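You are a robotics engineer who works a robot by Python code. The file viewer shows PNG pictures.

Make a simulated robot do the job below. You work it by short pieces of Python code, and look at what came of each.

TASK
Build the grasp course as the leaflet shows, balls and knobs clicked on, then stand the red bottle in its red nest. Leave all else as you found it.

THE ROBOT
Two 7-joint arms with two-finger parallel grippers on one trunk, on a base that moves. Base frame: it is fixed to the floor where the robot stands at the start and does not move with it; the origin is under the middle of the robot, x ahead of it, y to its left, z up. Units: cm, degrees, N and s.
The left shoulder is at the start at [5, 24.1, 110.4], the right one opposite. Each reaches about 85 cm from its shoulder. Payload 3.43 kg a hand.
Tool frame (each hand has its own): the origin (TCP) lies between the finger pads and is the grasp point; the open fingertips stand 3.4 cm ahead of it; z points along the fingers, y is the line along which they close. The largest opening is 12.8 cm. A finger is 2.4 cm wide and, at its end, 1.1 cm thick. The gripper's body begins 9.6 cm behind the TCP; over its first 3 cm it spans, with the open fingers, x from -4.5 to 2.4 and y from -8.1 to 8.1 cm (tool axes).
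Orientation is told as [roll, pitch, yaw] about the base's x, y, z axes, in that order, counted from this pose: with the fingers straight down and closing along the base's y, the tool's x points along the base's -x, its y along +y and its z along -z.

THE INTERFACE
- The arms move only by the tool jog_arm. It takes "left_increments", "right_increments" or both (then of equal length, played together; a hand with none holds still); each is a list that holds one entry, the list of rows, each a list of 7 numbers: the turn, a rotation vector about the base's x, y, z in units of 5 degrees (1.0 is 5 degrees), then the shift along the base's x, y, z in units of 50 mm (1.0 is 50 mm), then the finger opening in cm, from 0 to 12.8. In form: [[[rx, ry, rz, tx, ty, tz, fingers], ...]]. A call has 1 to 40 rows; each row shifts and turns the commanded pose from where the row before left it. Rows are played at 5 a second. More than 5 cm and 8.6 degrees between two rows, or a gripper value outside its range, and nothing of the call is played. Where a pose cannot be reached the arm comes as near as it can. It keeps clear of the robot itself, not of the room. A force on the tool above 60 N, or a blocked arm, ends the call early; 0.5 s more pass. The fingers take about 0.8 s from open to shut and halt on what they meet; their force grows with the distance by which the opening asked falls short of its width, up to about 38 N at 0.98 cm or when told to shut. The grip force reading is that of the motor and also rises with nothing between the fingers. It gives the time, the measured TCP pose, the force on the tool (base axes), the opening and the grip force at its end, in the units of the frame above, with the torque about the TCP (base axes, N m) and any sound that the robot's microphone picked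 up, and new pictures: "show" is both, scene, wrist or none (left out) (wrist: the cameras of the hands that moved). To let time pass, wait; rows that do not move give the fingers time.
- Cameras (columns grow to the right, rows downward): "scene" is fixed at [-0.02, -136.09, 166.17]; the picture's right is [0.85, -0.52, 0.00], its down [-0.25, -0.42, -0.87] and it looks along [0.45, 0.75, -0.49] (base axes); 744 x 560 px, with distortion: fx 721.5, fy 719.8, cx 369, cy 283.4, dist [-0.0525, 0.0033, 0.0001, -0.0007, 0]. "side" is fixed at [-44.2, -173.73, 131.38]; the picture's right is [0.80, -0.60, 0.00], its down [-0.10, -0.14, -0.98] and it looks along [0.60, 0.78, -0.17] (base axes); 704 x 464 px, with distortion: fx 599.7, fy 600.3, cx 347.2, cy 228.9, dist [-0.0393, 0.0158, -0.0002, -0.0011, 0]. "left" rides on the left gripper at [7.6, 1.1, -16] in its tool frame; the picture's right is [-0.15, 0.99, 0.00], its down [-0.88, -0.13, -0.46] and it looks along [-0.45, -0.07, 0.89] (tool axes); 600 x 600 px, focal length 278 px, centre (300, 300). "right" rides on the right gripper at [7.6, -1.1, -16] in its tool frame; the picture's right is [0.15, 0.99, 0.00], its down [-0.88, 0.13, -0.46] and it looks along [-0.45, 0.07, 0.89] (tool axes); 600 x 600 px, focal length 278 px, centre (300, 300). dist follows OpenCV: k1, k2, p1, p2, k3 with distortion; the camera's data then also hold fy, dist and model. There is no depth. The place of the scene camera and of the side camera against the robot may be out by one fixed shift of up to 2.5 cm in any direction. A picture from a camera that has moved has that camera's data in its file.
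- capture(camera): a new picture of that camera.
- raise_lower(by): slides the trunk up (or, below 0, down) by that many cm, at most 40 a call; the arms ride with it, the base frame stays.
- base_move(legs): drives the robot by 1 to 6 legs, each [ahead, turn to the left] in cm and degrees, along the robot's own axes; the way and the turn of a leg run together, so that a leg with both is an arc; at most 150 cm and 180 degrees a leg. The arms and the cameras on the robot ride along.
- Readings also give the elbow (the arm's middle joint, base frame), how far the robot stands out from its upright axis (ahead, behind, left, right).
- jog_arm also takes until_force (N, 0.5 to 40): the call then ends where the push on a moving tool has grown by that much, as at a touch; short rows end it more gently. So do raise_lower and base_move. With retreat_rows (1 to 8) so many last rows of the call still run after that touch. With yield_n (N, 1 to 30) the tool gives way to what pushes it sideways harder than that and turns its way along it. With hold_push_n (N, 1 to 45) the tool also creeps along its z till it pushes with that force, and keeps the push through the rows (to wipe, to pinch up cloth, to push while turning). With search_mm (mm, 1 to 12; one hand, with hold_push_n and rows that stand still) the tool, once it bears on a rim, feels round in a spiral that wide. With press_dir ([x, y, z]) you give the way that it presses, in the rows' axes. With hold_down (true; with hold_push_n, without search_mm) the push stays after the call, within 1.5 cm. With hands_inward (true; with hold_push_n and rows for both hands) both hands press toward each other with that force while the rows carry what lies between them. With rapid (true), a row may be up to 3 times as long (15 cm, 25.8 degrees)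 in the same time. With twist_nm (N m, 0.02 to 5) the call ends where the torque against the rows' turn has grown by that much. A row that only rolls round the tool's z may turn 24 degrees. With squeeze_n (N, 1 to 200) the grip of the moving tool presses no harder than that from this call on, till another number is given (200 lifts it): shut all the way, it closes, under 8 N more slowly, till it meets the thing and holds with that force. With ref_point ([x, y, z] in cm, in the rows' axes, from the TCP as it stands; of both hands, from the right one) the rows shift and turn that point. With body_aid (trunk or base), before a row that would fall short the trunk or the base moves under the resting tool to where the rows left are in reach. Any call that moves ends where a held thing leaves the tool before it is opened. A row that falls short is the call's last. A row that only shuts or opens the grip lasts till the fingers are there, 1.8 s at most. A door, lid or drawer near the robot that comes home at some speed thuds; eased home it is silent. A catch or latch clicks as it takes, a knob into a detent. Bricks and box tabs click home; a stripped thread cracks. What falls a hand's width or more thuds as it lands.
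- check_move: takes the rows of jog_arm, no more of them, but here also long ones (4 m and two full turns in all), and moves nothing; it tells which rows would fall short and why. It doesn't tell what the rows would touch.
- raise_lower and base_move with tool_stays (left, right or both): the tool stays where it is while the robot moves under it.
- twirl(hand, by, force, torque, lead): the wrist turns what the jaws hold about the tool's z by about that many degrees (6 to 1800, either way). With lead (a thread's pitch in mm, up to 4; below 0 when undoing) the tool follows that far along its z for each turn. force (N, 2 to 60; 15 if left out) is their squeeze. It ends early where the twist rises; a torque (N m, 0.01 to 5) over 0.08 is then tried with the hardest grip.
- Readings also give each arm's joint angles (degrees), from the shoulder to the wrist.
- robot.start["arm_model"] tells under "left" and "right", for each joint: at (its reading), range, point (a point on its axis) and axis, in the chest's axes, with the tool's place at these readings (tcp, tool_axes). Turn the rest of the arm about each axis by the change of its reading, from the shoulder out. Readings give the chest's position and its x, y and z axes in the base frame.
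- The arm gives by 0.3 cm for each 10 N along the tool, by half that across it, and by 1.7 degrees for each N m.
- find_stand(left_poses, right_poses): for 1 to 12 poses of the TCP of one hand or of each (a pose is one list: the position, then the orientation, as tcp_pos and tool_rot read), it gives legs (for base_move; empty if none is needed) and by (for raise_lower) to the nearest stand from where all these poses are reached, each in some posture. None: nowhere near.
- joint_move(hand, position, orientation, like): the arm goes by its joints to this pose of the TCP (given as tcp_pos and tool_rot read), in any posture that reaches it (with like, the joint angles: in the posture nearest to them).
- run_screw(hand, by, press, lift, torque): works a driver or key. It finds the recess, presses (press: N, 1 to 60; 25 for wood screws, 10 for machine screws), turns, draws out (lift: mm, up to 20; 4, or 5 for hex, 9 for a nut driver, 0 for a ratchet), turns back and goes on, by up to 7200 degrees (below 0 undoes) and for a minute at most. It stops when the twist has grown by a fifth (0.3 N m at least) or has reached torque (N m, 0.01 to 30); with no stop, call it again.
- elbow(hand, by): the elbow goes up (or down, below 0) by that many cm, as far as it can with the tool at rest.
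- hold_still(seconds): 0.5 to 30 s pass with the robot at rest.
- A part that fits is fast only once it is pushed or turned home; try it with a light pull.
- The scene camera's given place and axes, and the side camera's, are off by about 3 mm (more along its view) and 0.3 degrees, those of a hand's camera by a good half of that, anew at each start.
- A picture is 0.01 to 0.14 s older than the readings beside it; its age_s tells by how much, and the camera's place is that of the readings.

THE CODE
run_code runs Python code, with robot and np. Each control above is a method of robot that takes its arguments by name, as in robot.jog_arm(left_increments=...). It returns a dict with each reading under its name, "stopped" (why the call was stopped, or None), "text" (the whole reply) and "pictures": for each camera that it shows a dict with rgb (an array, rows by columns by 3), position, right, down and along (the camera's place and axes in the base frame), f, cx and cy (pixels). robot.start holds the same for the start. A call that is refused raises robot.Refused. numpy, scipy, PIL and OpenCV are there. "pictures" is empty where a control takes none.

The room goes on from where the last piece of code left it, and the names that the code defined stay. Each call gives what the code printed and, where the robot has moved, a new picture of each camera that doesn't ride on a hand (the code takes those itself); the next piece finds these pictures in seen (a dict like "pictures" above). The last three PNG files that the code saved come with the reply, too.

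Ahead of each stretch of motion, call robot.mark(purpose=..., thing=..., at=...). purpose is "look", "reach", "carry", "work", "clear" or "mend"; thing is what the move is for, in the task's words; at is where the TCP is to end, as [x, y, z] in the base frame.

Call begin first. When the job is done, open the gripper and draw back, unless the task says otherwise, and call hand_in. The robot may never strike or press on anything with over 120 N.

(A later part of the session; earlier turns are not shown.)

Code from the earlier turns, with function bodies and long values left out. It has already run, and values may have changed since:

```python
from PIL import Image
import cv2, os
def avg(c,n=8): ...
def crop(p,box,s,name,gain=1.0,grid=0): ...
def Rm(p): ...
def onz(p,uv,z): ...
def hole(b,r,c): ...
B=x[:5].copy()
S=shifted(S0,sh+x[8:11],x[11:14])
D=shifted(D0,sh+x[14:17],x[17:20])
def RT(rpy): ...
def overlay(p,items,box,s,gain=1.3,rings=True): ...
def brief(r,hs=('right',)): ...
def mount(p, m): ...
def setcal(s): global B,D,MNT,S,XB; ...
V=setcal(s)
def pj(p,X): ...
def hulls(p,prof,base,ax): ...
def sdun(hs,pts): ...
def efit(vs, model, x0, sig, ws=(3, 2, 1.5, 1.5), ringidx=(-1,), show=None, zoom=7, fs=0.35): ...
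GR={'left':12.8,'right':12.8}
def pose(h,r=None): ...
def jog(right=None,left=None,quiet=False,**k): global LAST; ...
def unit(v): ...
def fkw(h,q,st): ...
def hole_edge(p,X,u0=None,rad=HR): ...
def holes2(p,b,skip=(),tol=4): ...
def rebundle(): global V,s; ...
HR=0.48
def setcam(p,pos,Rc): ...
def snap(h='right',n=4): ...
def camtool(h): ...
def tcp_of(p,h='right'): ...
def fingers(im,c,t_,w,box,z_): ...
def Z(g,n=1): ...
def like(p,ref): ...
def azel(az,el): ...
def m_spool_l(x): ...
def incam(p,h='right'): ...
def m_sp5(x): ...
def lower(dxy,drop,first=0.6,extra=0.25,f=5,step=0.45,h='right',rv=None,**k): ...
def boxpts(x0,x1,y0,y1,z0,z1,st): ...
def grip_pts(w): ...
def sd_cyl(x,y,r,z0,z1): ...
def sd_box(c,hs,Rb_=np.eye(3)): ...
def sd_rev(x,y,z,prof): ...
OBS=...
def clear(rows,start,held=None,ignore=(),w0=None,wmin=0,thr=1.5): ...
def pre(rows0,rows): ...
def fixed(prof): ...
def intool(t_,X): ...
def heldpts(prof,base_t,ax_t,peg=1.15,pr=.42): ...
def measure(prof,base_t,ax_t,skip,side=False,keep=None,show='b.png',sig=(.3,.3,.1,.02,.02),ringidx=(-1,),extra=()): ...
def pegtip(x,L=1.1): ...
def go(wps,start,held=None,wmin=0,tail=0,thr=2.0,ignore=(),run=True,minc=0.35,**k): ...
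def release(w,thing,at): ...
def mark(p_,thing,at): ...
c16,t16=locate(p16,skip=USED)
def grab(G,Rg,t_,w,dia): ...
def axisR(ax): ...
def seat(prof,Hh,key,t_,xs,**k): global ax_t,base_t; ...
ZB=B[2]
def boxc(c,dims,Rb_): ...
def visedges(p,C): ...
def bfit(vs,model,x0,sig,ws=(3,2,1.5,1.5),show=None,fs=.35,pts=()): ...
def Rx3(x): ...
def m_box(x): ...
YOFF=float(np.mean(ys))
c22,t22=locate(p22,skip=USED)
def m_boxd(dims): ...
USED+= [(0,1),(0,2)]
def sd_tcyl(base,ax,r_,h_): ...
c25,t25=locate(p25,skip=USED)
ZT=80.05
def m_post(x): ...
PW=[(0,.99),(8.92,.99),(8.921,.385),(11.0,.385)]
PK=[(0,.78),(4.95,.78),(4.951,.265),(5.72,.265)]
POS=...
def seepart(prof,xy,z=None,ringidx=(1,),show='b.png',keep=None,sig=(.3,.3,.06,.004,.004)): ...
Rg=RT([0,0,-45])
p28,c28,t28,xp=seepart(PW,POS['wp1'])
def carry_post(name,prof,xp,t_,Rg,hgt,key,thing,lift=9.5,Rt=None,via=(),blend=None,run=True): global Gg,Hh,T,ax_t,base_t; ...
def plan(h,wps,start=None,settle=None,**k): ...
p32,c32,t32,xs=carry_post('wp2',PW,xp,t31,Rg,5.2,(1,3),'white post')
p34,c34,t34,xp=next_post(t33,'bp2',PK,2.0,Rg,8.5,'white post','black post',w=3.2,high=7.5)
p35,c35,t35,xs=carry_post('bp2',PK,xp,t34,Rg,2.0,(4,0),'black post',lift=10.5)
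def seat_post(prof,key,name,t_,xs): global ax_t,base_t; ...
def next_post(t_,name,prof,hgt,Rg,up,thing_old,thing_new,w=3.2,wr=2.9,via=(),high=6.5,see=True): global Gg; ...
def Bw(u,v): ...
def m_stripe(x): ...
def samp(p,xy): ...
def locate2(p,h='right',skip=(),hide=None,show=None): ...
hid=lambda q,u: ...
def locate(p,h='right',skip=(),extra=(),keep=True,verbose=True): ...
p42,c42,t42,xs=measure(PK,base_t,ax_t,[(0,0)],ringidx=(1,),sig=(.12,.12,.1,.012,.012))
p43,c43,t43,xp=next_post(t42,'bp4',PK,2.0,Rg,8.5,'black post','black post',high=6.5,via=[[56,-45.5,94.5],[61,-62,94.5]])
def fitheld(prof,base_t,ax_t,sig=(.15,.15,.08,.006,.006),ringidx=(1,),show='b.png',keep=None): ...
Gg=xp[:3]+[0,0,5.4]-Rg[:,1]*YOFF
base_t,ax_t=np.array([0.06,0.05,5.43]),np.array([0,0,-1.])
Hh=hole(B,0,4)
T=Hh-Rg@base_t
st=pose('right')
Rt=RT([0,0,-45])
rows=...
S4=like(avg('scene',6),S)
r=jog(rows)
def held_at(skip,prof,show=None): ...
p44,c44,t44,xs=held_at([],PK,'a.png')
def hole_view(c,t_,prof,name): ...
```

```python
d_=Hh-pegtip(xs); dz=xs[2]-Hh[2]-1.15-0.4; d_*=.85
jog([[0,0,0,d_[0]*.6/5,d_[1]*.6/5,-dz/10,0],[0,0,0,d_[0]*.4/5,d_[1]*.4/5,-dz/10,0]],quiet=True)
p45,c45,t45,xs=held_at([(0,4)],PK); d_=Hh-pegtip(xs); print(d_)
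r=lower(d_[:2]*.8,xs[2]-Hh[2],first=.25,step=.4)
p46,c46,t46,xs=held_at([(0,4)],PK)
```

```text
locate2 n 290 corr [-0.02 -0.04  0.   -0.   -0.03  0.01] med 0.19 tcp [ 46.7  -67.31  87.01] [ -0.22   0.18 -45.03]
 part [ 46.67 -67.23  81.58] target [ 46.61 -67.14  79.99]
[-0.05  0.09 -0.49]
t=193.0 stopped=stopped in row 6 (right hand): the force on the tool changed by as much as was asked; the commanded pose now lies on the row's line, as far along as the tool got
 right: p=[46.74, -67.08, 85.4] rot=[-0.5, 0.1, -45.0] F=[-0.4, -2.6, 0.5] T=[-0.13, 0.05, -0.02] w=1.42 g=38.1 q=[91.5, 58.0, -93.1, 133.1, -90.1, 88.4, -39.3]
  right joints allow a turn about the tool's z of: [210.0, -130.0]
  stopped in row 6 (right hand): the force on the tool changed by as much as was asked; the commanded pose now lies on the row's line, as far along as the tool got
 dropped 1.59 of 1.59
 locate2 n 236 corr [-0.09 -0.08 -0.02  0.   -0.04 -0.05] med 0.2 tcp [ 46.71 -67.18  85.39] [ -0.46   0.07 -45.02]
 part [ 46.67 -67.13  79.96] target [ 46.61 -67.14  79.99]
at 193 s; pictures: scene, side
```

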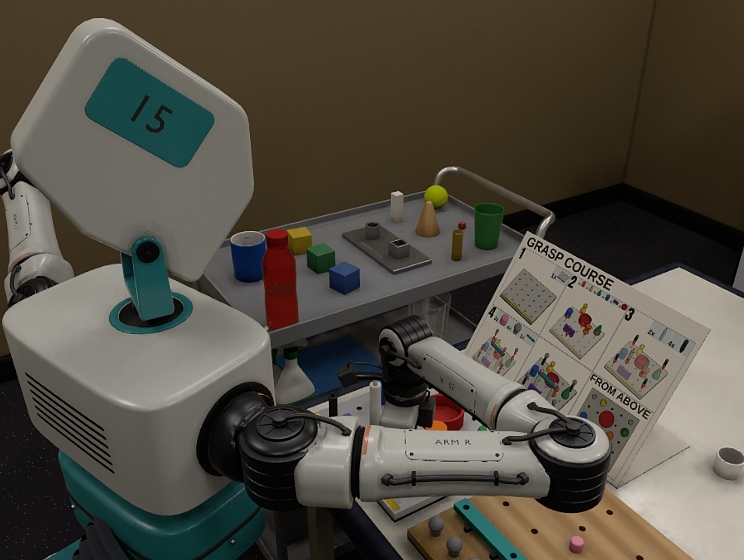

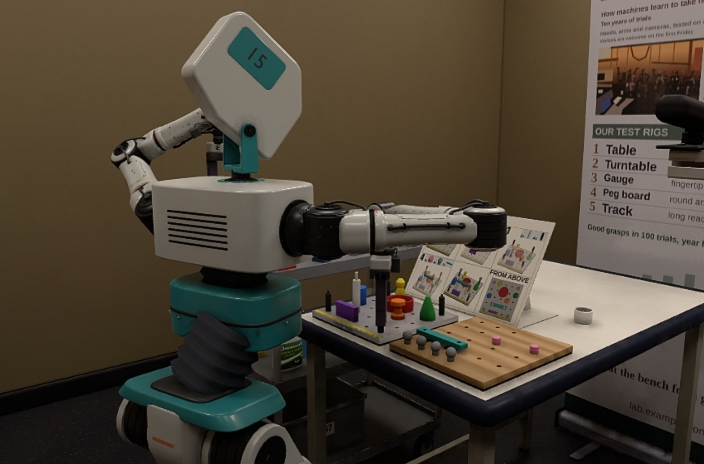

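```python
USED.append((0,4)); OBS['K04']=sd_rev(*Hh,PK)
xbar=bfit([(V[1],None),(D,None),(S,None),(V[2],None),(c22,None),(c28,lambda q:q[:,1]>3),(c34,lambda q:(q[:,1]>3)&(q[:,0]>3))],m_box,[52.57,-81.76,80.85,.66,2.38,13.9,1.18],[.2,.2,.1,1,.1,.2,.05],ws=(2,1.5,1.5),show='c.png')
OBS['bar']=sd_box([xbar[0],xbar[1],81.4],[1.19,6.95,.6])
Rg=RT([0,0,-90+xbar[3]]); Gg=np.array([xbar[0],xbar[1],ZT+.45+3.4])
GR['right']=2.9
wps=[(t46[0]+[0,0,6.5],t46[1],2.9),(Gg+[0,1,6.5],Rg,4.0),(Gg+[0,0,2.5],Rg,4.0)]
go(wps,t46,tail=2.5,blend=[2,3],run=False)
release(2.9,'black post',t46[0]+[0,0,6.5]); mark('reach','teal bar',Gg)
go(wps,t46,tail=2.5,blend=[2,3],thr=.5)
p47=snap(); c47,t47=locate(p47,skip=USED)
BD=xbar[4:7].copy()
xb3=bfit([(c47,None)],m_boxd(BD),[*xbar[:3],0,0,xbar[3]],[.3,.3,.06,.2,.2,1],show='b.png')
Image.fromarray(p47['rgb']).resize((1000,1000),Image.BICUBIC).save('a.png'); print(Gg+[0,0,2.5])
```

```text
bfit [52.581, -81.77, 80.837, 0.525, 2.375, 13.958, 1.143] sd [0.002, 0.011, 0.007, 0.026, 0.003, 0.022, 0.007] med 0.14
 clearances [((0.5, 15), ('tray', 'fing')), ((0.64, 0), ('K04', 'fing')), ((0.8, 15), ('bar', 'fing')), ((1.53, 15), ('ball2', 'fing'))]
  15 every row is in reach
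 clearances []
  15 every row is in reach
t=196.7 stopped=None
 right: p=[52.85, -81.7, 86.36] rot=[0.1, 0.0, -89.4] F=[-0.2, 0.6, 0.4] T=[-0.01, -0.01, 0.02] w=3.96 g=0.2 q=[89.4, 86.3, -89.8, 127.4, -90.5, 89.6, -28.9]
  right joints allow a turn about the tool's z of: [200.0, -140.0]
 locate2 n 66 corr [-0.09 -0.03 -0.   -0.03  0.06 -0.  ] med 0.34 tcp [ 52.65 -81.76  86.38] [  0.07  -0.1  -89.43]
 bfit [52.519, -81.754, 80.808, -0.033, 0.006, 0.518] sd [0.006, 0.011, 0.03, 0.174, 0.199, 0.058] med 0.09
[ 52.58 -81.77  86.4 ]
at 197 s; pictures: scene, side, b.png, a.png
```

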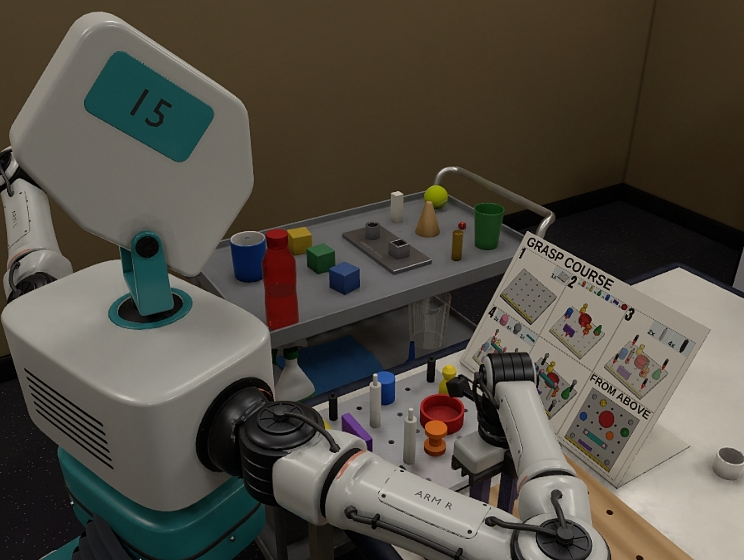

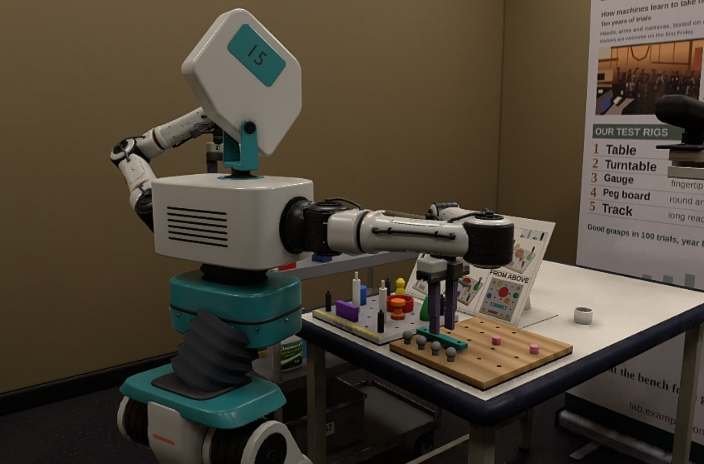

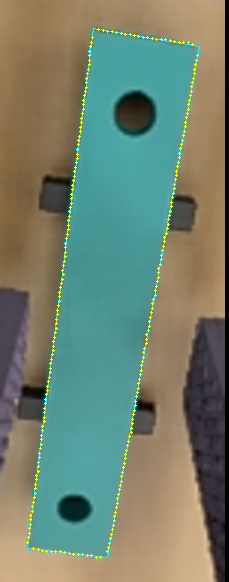

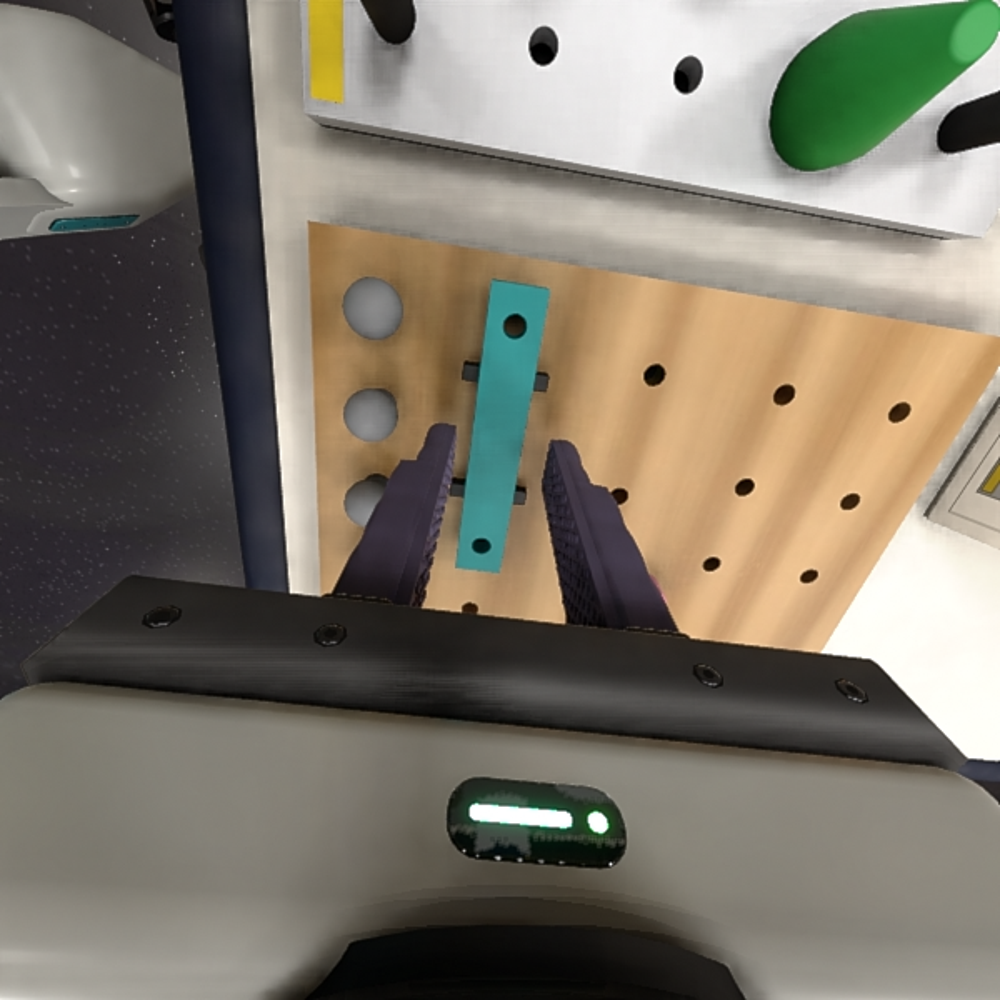

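```python
Gg=np.array([xb3[0],xb3[1],ZT+.45+3.4])-Rg[:,1]*YOFF
grab(Gg,Rg,t47,3.4,2.38)
p48=snap(); c48,t48=locate(p48,skip=USED)
xb4=bfit([(c48,lambda q:(q[:,1]<250)|(q[:,1]>345))],m_boxd(BD),xb3,[.3,.3,.03,.2,.2,1],show='b.png')
Rb_=Rx3(xb4[3:6]); hs_=[]
for sg in (1,-1):
    X=xb4[:3]+Rb_@[0,sg*5.4,BD[2]]; q=hole_edge(c48,X); Xm=onz(c48,q[0],X[2]); hs_.append(Xm); print(X,Xm,q[1]+.43)
BH_t=np.array([intool(t48,X-[0,0,BD[2]]) for X in hs_]); print(BH_t,np.linalg.norm(hs_[0]-hs_[1]))
base_t=intool(t48,xb4[:3]); Rw_t=t48[1].T@Rb_
W={}
for key,vs in (((1,3),[(c44,None),(c45,None),(c46,None),(S4,None)]),((1,1),[(c44,lambda q:q[:,0]<595),(c35,lambda q:q[:,0]>4),(S4,None),(c32,None)])):
    W[key]=efit(vs,fixed(PW),[*hole(B,*key),0,0],[.06,.06,.03,.01,.01],ringidx=(1,),show='a.png' if key==(1,1) else 'c.png'); print(hole(B,*key), W[key][:3]+unit([*W[key][3:],1])*11)
```

```text
t=198.9 stopped=None
 right: p=[52.46, -81.82, 83.99] rot=[0.0, -0.1, -89.4] F=[0.4, -0.3, -0.6] T=[-0.01, 0.0, 0.02] w=2.28 g=38.0 q=[86.2, 86.2, -91.8, 127.5, -93.8, 85.7, -28.6]
  right joints allow a turn about the tool's z of: [200.0, -140.0]
 locate2 n 49 corr [ 0.    0.05  0.01  0.04 -0.03  0.12] med 0.36 tcp [ 52.52 -81.72  83.97] [  0.09  -0.01 -89.25]
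 bfit [52.576, -81.719, 80.817, -0.136, 0.006, 0.71] sd [0.009, 0.008, 0.021, 0.158, 0.199, 0.09] med 0.13
[ 52.51 -76.32  81.95] [ 52.52 -76.35  81.95] 0.4888980354306512
[ 52.64 -87.12  81.97] [ 52.64 -87.14  81.97] 0.4748887622292711
[[ 5.37  0.06  3.17]
 [-5.42  0.05  3.14]] 10.78664117899553
 fit [51.937, -61.702, 80.006, 0.003, 0.002] sd [0.013, 0.006, 0.017, 0.002, 0.001] n 789 med 0.21
[ 51.96 -61.69  79.99] [ 51.97 -61.68  91.01]
 fit [51.887, -50.864, 80.006, 0.002, 0.002] sd [0.008, 0.008, 0.014, 0.001, 0.001] n 611 med 0.23
[ 51.85 -50.89  79.99] [ 51.91 -50.84  91.01]
at 199 s; pictures: scene, side, b.png, c.png
```

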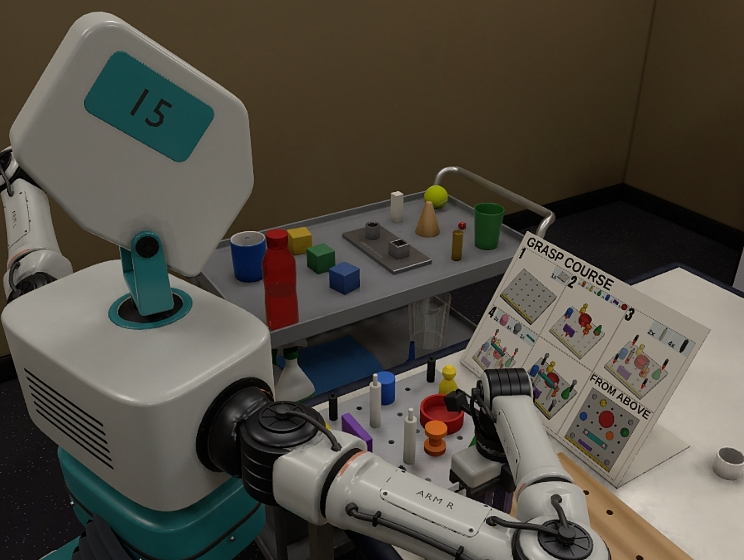

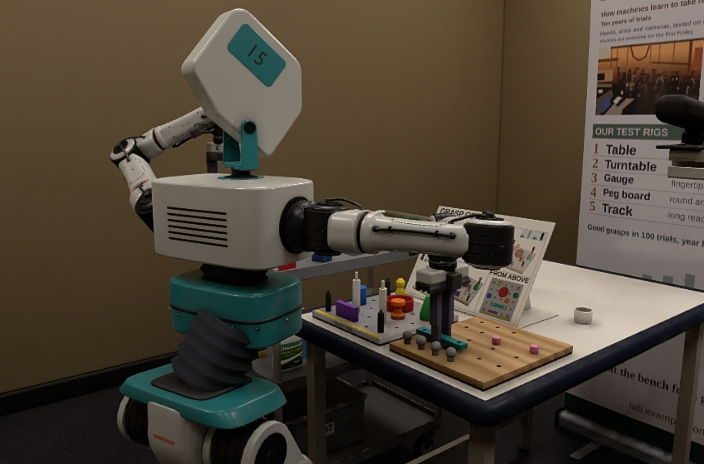

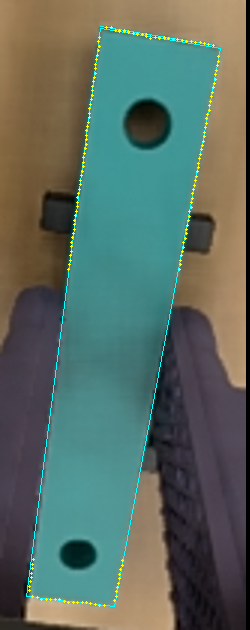

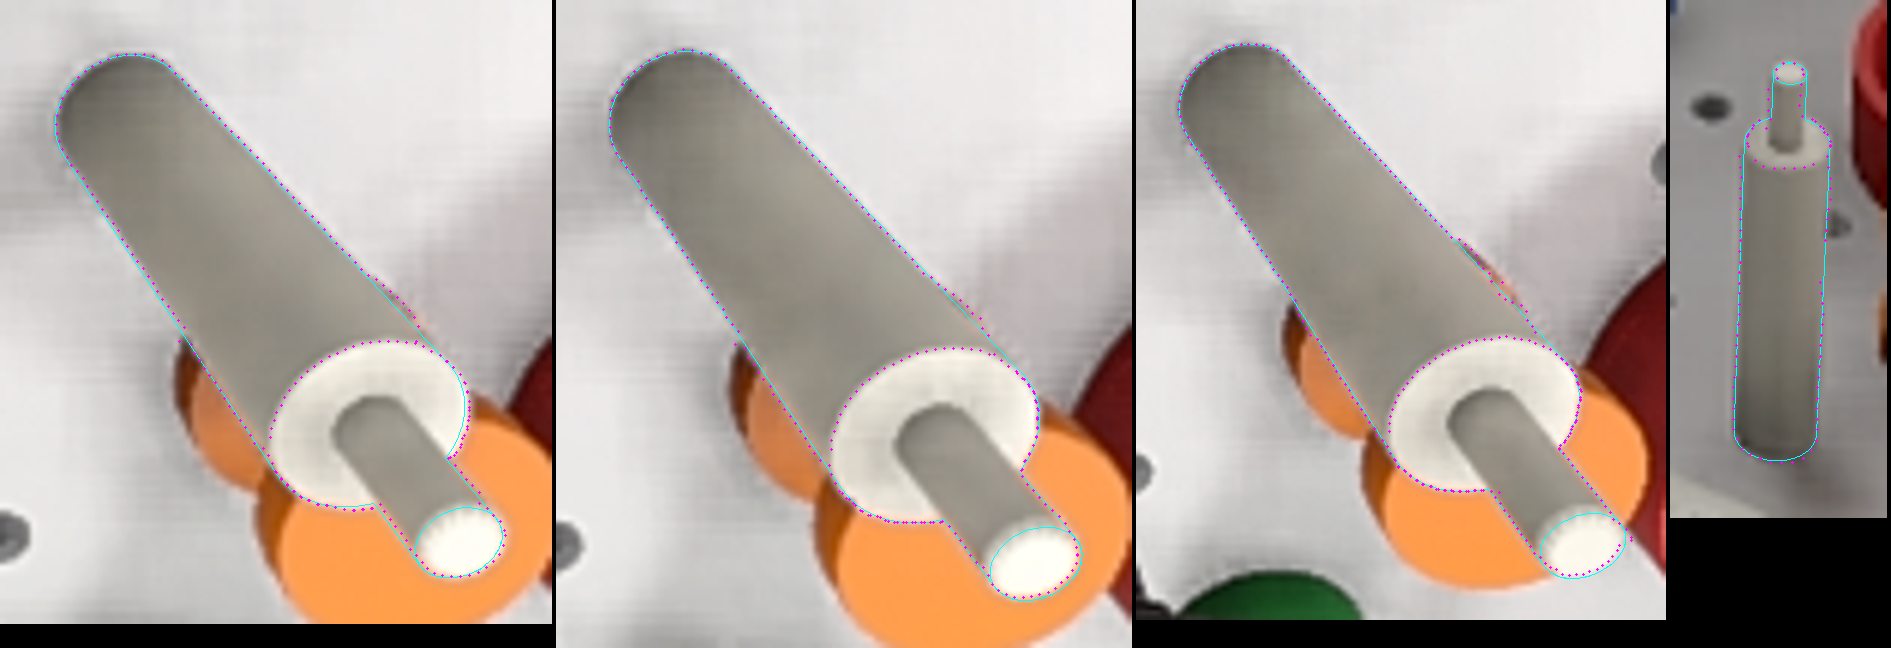

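```python
PIN=np.array([[51.90,-50.85,91.05],[51.96,-61.69,91.05]]); ypin=np.degrees(np.arctan2(PIN[1,0]-PIN[0,0],PIN[0,1]-PIN[1,1]))
mid_t=BH_t.mean(0); Rt=RT([0,0,-90+ypin]); T=np.array([*PIN.mean(0)[:2],ZB+8.93])-Rt@mid_t
held=boxpts(-1.19,1.19,-6.97,6.97,0,1.15,.6)@Rw_t.T+base_t
OBS.pop('bar'); mark('carry','teal bar',T)
go([(t48[0]+[0,0,14],t48[1],0),(T+[0,0,6.3],Rt,0),(T+[0,0,3.2],Rt,0)],t48,held,wmin=2.3,blend=[5,2.8],thr=3,minc=.9)
def bar_at(show=None):
    p=snap(); c,t_=locate2(p,skip=USED,show=show); Hs=BH_t@t_[1].T+t_[0]; print(' bar holes',Hs.round(2).tolist(),'err',(PIN-Hs).round(2).tolist()); return p,c,t_,Hs
p49,c49,t49,Hs=bar_at('a.png')
crop(p49,(260,160,350,360),5,'b.png',1.2)
```

```text
clearances [((0.75, 0), ('tray', 'fing')), ((0.98, 0), ('tray', 'held')), ((1.12, 17), ('W11', 'held')), ((1.14, 15), ('W13', 'held')), ((2.24, 0), ('ball2', 'fing')), ((2.75, 0), ('table', 'fing')), ((2.77, 0), ('ball3', 'fing')), ((2.98, 0), ('table', 'held'))]
  18 every row is in reach
t=202.6 stopped=None
 right: p=[51.96, -56.18, 95.27] rot=[0.3, 0.1, -89.9] F=[-1.1, 0.1, 0.1] T=[-0.01, -0.02, 0.0] w=2.28 g=37.8 q=[101.1, 35.7, -87.3, 108.5, -78.8, 95.7, 4.2]
  right joints allow a turn about the tool's z of: [170.0, -170.0]
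 locate2 n 287 corr [-0.03  0.02  0.03  0.01  0.04  0.03] med 0.19 tcp [ 51.92 -56.2   95.25] [  0.24   0.09 -89.89]
 bar holes [[51.99, -50.82, 92.09], [51.99, -61.61, 92.1]] err [[-0.09, -0.03, -1.04], [-0.03, -0.08, -1.05]]
at 203 s; pictures: scene, side, a.png, b.png
```

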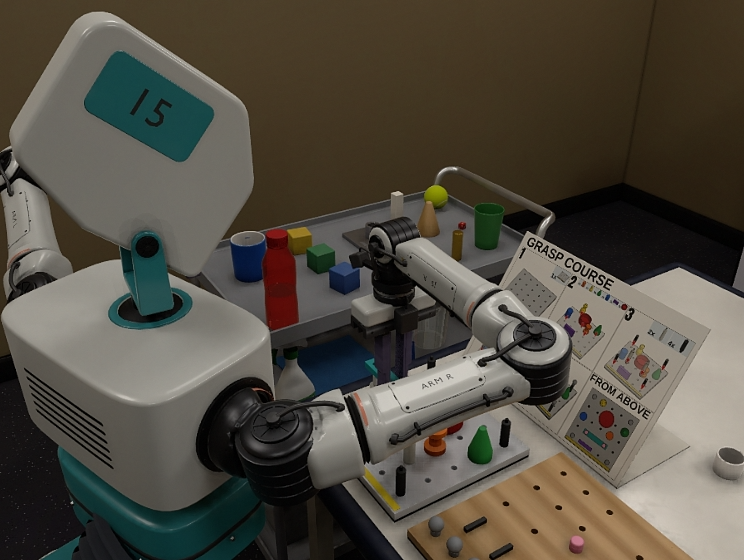

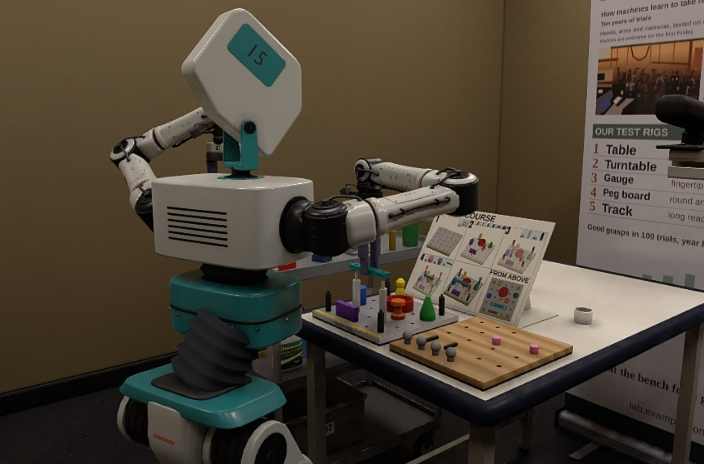

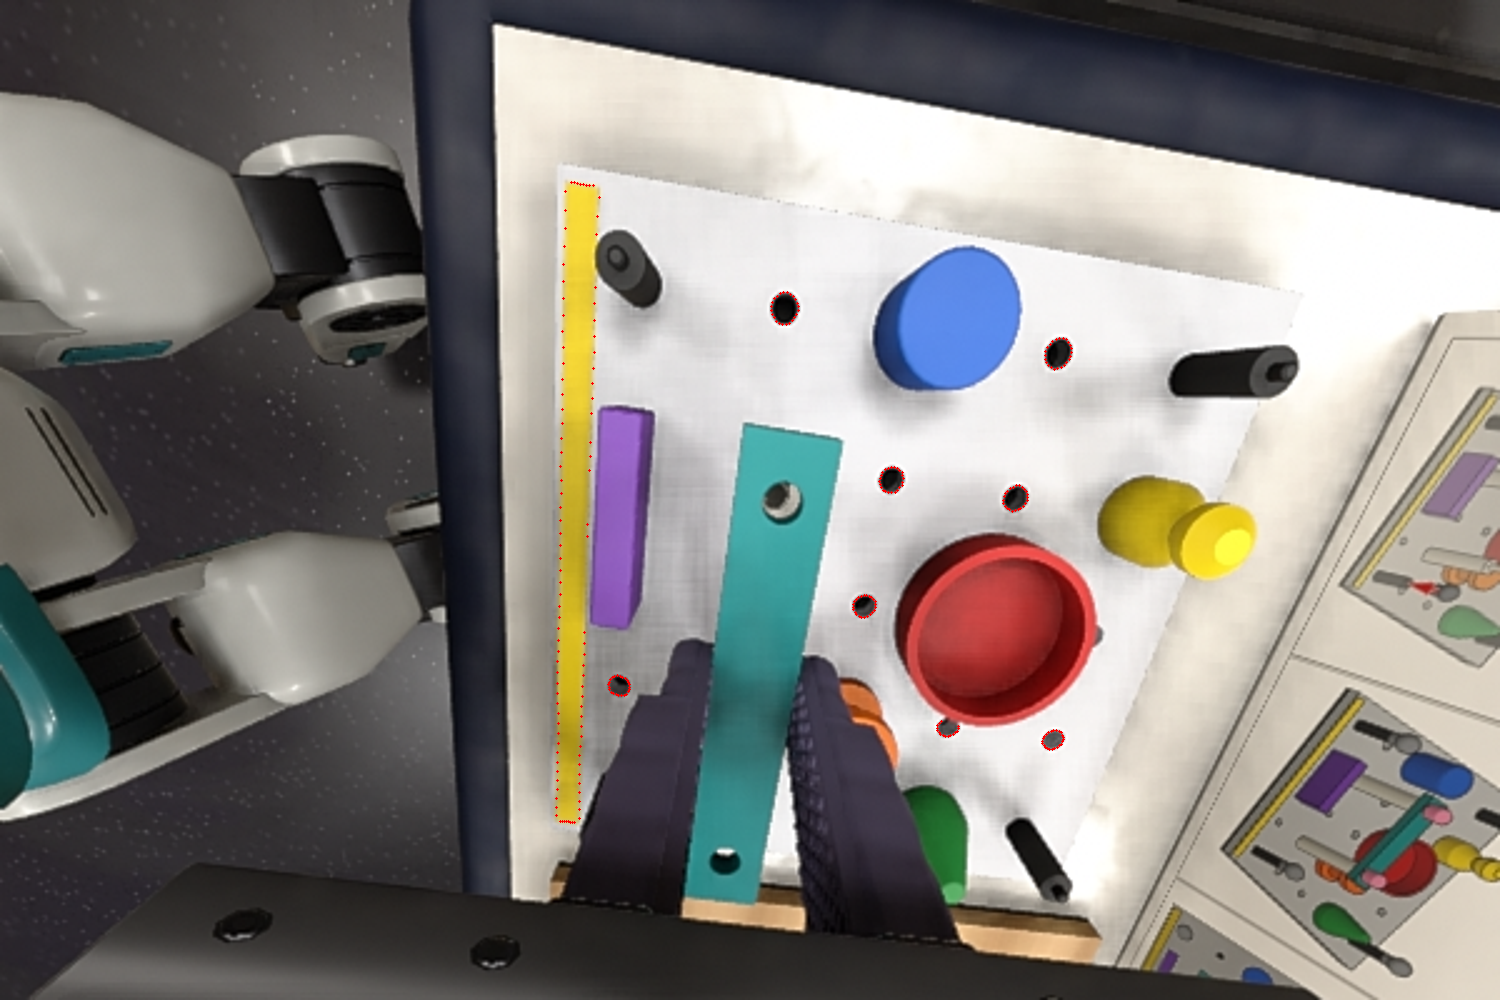

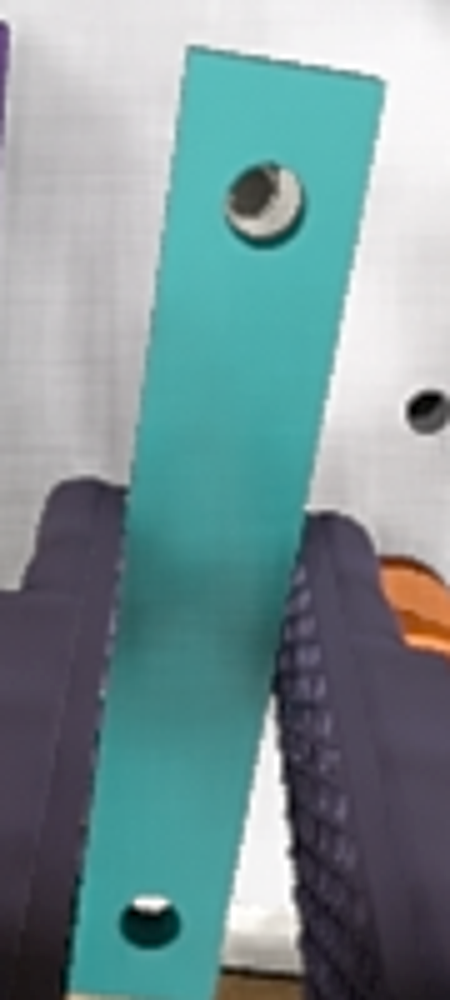

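```python
e_=(PIN-Hs).mean(0)
r=lower(e_[:2]*.7,Hs[:,2].mean()-(ZB+8.93),first=.5,step=.42,rv=[0,0,0.25])
p50,c50,t50,Hs=bar_at()
crop(p50,(260,160,350,360),5,'b.png',1.2)
D5=like(avg('side',4),D); crop(D5,(315,250,455,345),8,'a.png',1.4)
```

```text
t=205.1 stopped=stopped in row 9 (right hand): the force on the tool changed by as much as was asked; the commanded pose now lies on the row's line, as far along as the tool got
 right: p=[51.78, -56.29, 92.06] rot=[0.3, 0.0, -89.9] F=[0.0, 0.4, 1.4] T=[-0.09, 0.01, 0.01] w=2.28 g=37.7 q=[98.0, 36.2, -89.1, 110.1, -82.4, 93.0, 4.7]
  right joints allow a turn about the tool's z of: [170.0, -170.0]
  stopped in row 9 (right hand): the force on the tool changed by as much as was asked; the commanded pose now lies on the row's line, as far along as the tool got
 dropped 3.21 of 3.18
 locate2 n 268 corr [-0.02  0.03  0.07  0.01  0.02  0.01] med 0.23 tcp [ 51.8  -56.26  92.18] [  0.24  -0.01 -89.84]
 bar holes [[51.86, -50.89, 89.01], [51.87, -61.68, 89.03]] err [[0.04, 0.04, 2.04], [0.09, -0.01, 2.02]]
at 205 s; pictures: scene, side, b.png, a.png
```

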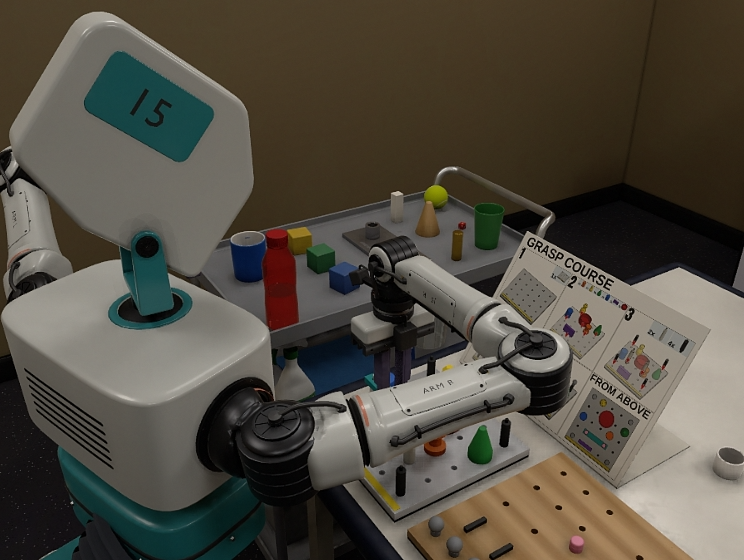

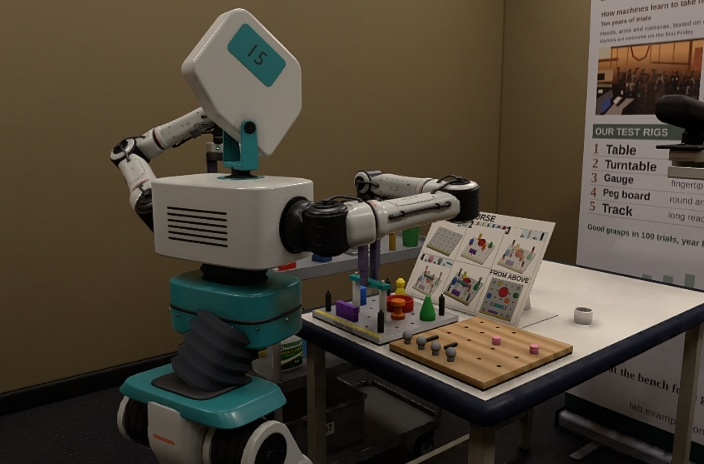

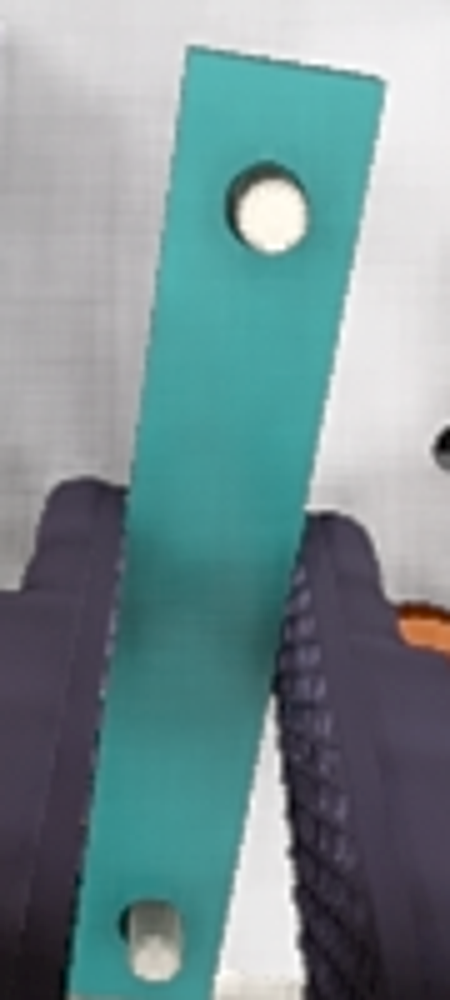

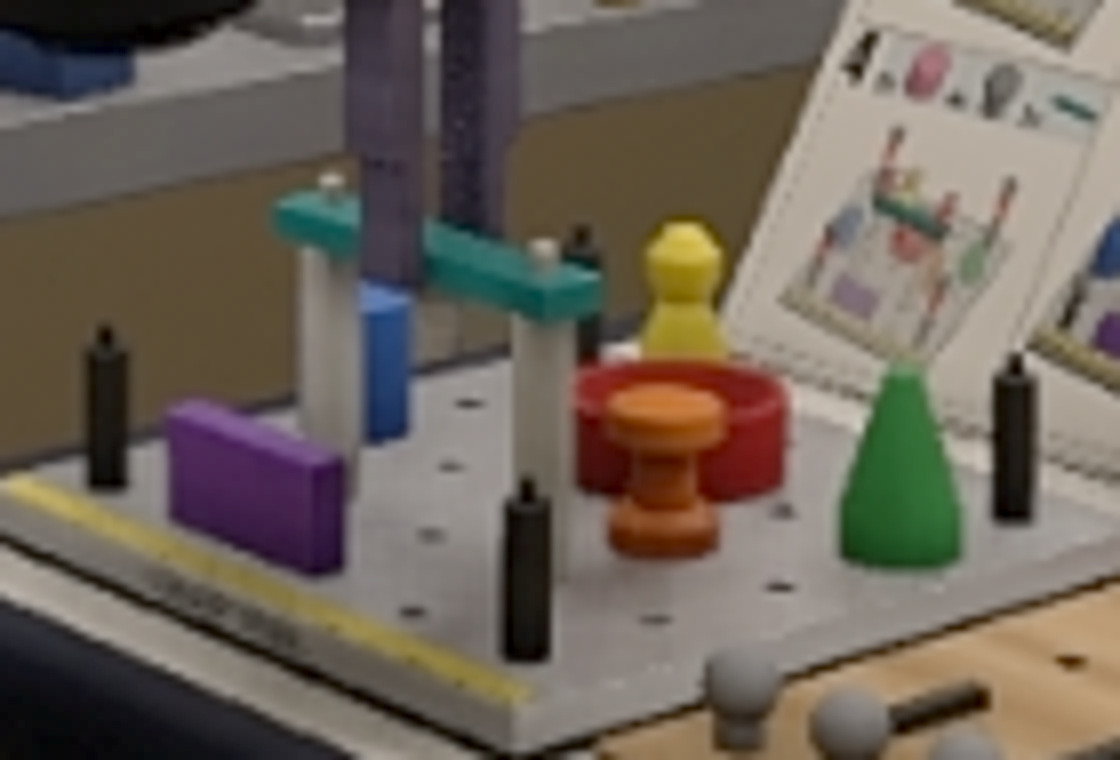

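```python
OBS['bar']=sd_box([51.93,-56.27,ZB+8.93+.58],[1.19,6.98,.58])
def m_knob(x): return [(0,x[5]),(x[6]-x[7],x[5]),(x[6],x[5]-x[7])],x[:3],[x[3],x[4],1]
k1=efit([(S,None),(V[1],None),(c22,None),(c28,None),(c34,None)],m_knob,[62.35,-90.0,ZT,0,0,1.0,1.95,.12],[.3,.3,.04,.003,.003,.1,.2,.05],show='a.png')
k2=efit([(D,None),(V[1],None),(c22,None),(c28,None),(c25,None)],m_knob,[64.3,-98.9,ZT,0,0,1.0,1.95,.12],[.5,.5,.04,.003,.003,.1,.2,.05],ws=(5,3,2,1.5))
def ballprof(rn,hc,R_):
    a0=-np.degrees(np.arccos(rn/R_)); an=np.radians(np.linspace(a0,84,10))
    return [(0,rn)]+[(hc+R_*np.sin(a_),R_*np.cos(a_)) for a_ in an]
def m_ball(x): return ballprof(x[5],x[6],x[7]),x[:3],[x[3],x[4],1]
b1=efit([(S,None),(D,None),(c16,None),(c44,None),(V[2],None),(c47,None)],m_ball,[46.8,-76.7,ZT,0,0,.72,1.9,1.15],[.3,.3,.04,.003,.003,.1,.2,.1],ringidx=(),show='b.png')
PBL=ballprof(*b1[5:]); PKN=m_knob(k1)[0]
POS.update(pink1=k1[:2],pink2=k2[:2],ball1=b1[:2])
for k,y0 in (('ball2',-81.2),('ball3',-85.7),('ball4',-90.2)):
    x_=efit([(D,None),(c16,None),(V[1],None)],fixed(PBL),[46.85,y0,ZT,0,0],[.3,.3,.04,.003,.003],ringidx=()); POS[k]=x_[:2]
for k in POS:
    if k[:4]=='ball': OBS[k]=sd_cyl(*POS[k],b1[7],ZT,ZT+b1[6]+b1[7])
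    if k[:4]=='pink': OBS[k]=sd_cyl(*POS[k],k1[5],ZT,ZT+k1[6])
OBS['sup']=sd_box([52.57,-81.77,80.4],[2.05,3.7,.42])
```

```text
fit [62.547, -89.833, 79.956, -0.0, -0.0, 0.939, 1.727, 0.026] sd [0.008, 0.008, 0.025, 0.003, 0.003, 0.008, 0.029, 0.013] n 433 med 0.27
 fit [64.498, -98.718, 80.078, 0.0, 0.0, 0.883, 1.723, 0.115] sd [0.024, 0.015, 0.031, 0.003, 0.003, 0.014, 0.042, 0.023] n 190 med 0.58
 fit [46.695, -76.638, 80.035, -0.001, 0.0, 0.807, 1.802, 1.189] sd [0.007, 0.007, 0.029, 0.003, 0.003, 0.014, 0.033, 0.003] n 627 med 0.21
 fit [46.762, -81.103, 80.049, -0.0, 0.0] sd [0.011, 0.012, 0.021, 0.003, 0.003] n 281 med 0.14
 fit [46.807, -85.58, 80.046, 0.0, 0.0] sd [0.011, 0.015, 0.02, 0.003, 0.003] n 267 med 0.18
 fit [46.857, -90.063, 80.058, -0.0, -0.0] sd [0.01, 0.015, 0.018, 0.003, 0.003] n 264 med 0.13
at 205 s; pictures: a.png, b.png
```

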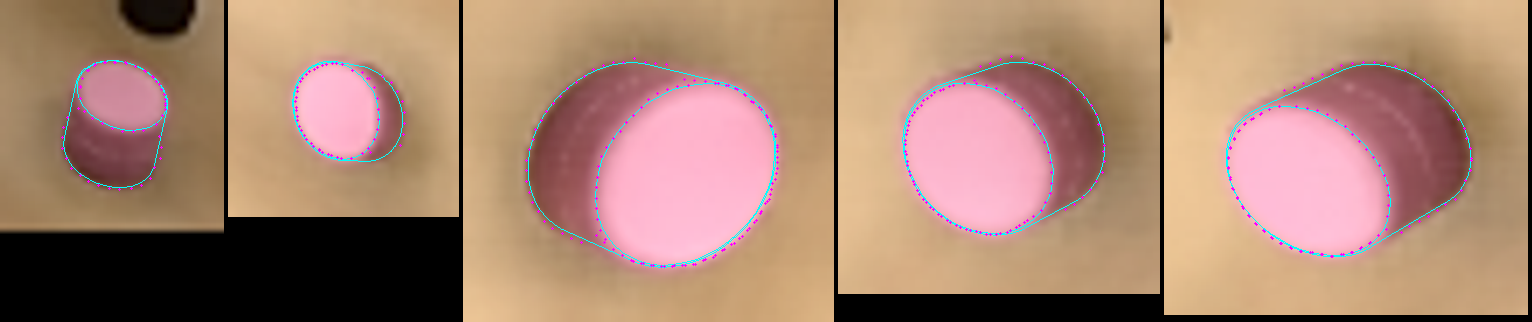

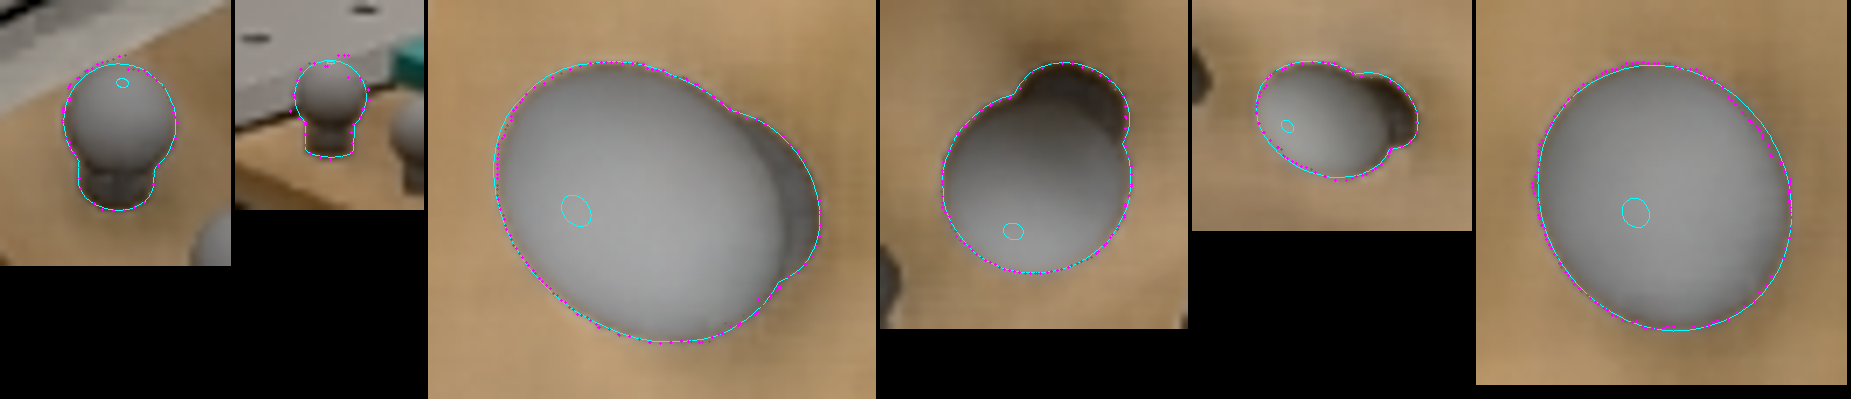

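```python
PKN=[(0,.94),(1.64,.94),(1.70,.88)]
Rg=RT([0,0,-90]); Gg=np.array([*POS['pink1'],ZT+.35+3.4])
GR['right']=3.8
wps=[(t50[0]+[0,0,4.6],t50[1],3.8),([58,-72,95.5],Rg,3.6),(Gg+[0,1,7],Rg,3.6),(Gg+[0,0,2.5],Rg,3.6)]
go(wps,t50,tail=2.5,blend=[1.8,6,3],run=False)
release(3.8,'teal bar',t50[0]+[0,0,4.6]); mark('reach','pink knob',Gg)
go(wps,t50,tail=2.5,blend=[1.8,6,3],thr=.5,minc=.5)
p51,c51,t51,xp=seepart(PKN,POS['pink1'],ringidx=(-1,))
D5=like(avg('side',4),D); S5=like(avg('scene',4),S); crop(S5,(310,340,540,520),5,'a.png',1.3); print(Gg+[0,0,2.5])
```

```text
clearances [((0.4, 18), ('tray', 'fing')), ((0.59, 0), ('bar', 'fing')), ((0.88, 18), ('pink1', 'fing')), ((1.83, 4), ('W13', 'fing'))]
  18 every row is in reach
 clearances [((0.4, 18), ('tray', 'fing'))]
  18 every row is in reach
t=209.7 stopped=None
 right: p=[62.46, -89.76, 86.34] rot=[-0.1, 0.1, -89.8] F=[0.5, -0.5, 0.1] T=[-0.01, -0.01, -0.04] w=3.68 g=0.0 q=[90.2, 84.4, -90.4, 101.5, -89.9, 89.8, -52.4]
  right joints allow a turn about the tool's z of: [220.0, -120.0]
 locate2 n 0 corr [0. 0. 0. 0. 0. 0.] med None tcp [ 62.45 -89.85  86.35] [ -0.04   0.07 -89.84]
 fit [62.48, -89.736, 80.027, -0.0, 0.0] sd [0.013, 0.024, 0.057, 0.004, 0.004] n 101 med 0.34
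 off expected [-0.07  0.1 ]
[ 62.55 -89.83  86.3 ]
at 210 s; pictures: scene, side, b.png, a.png
```

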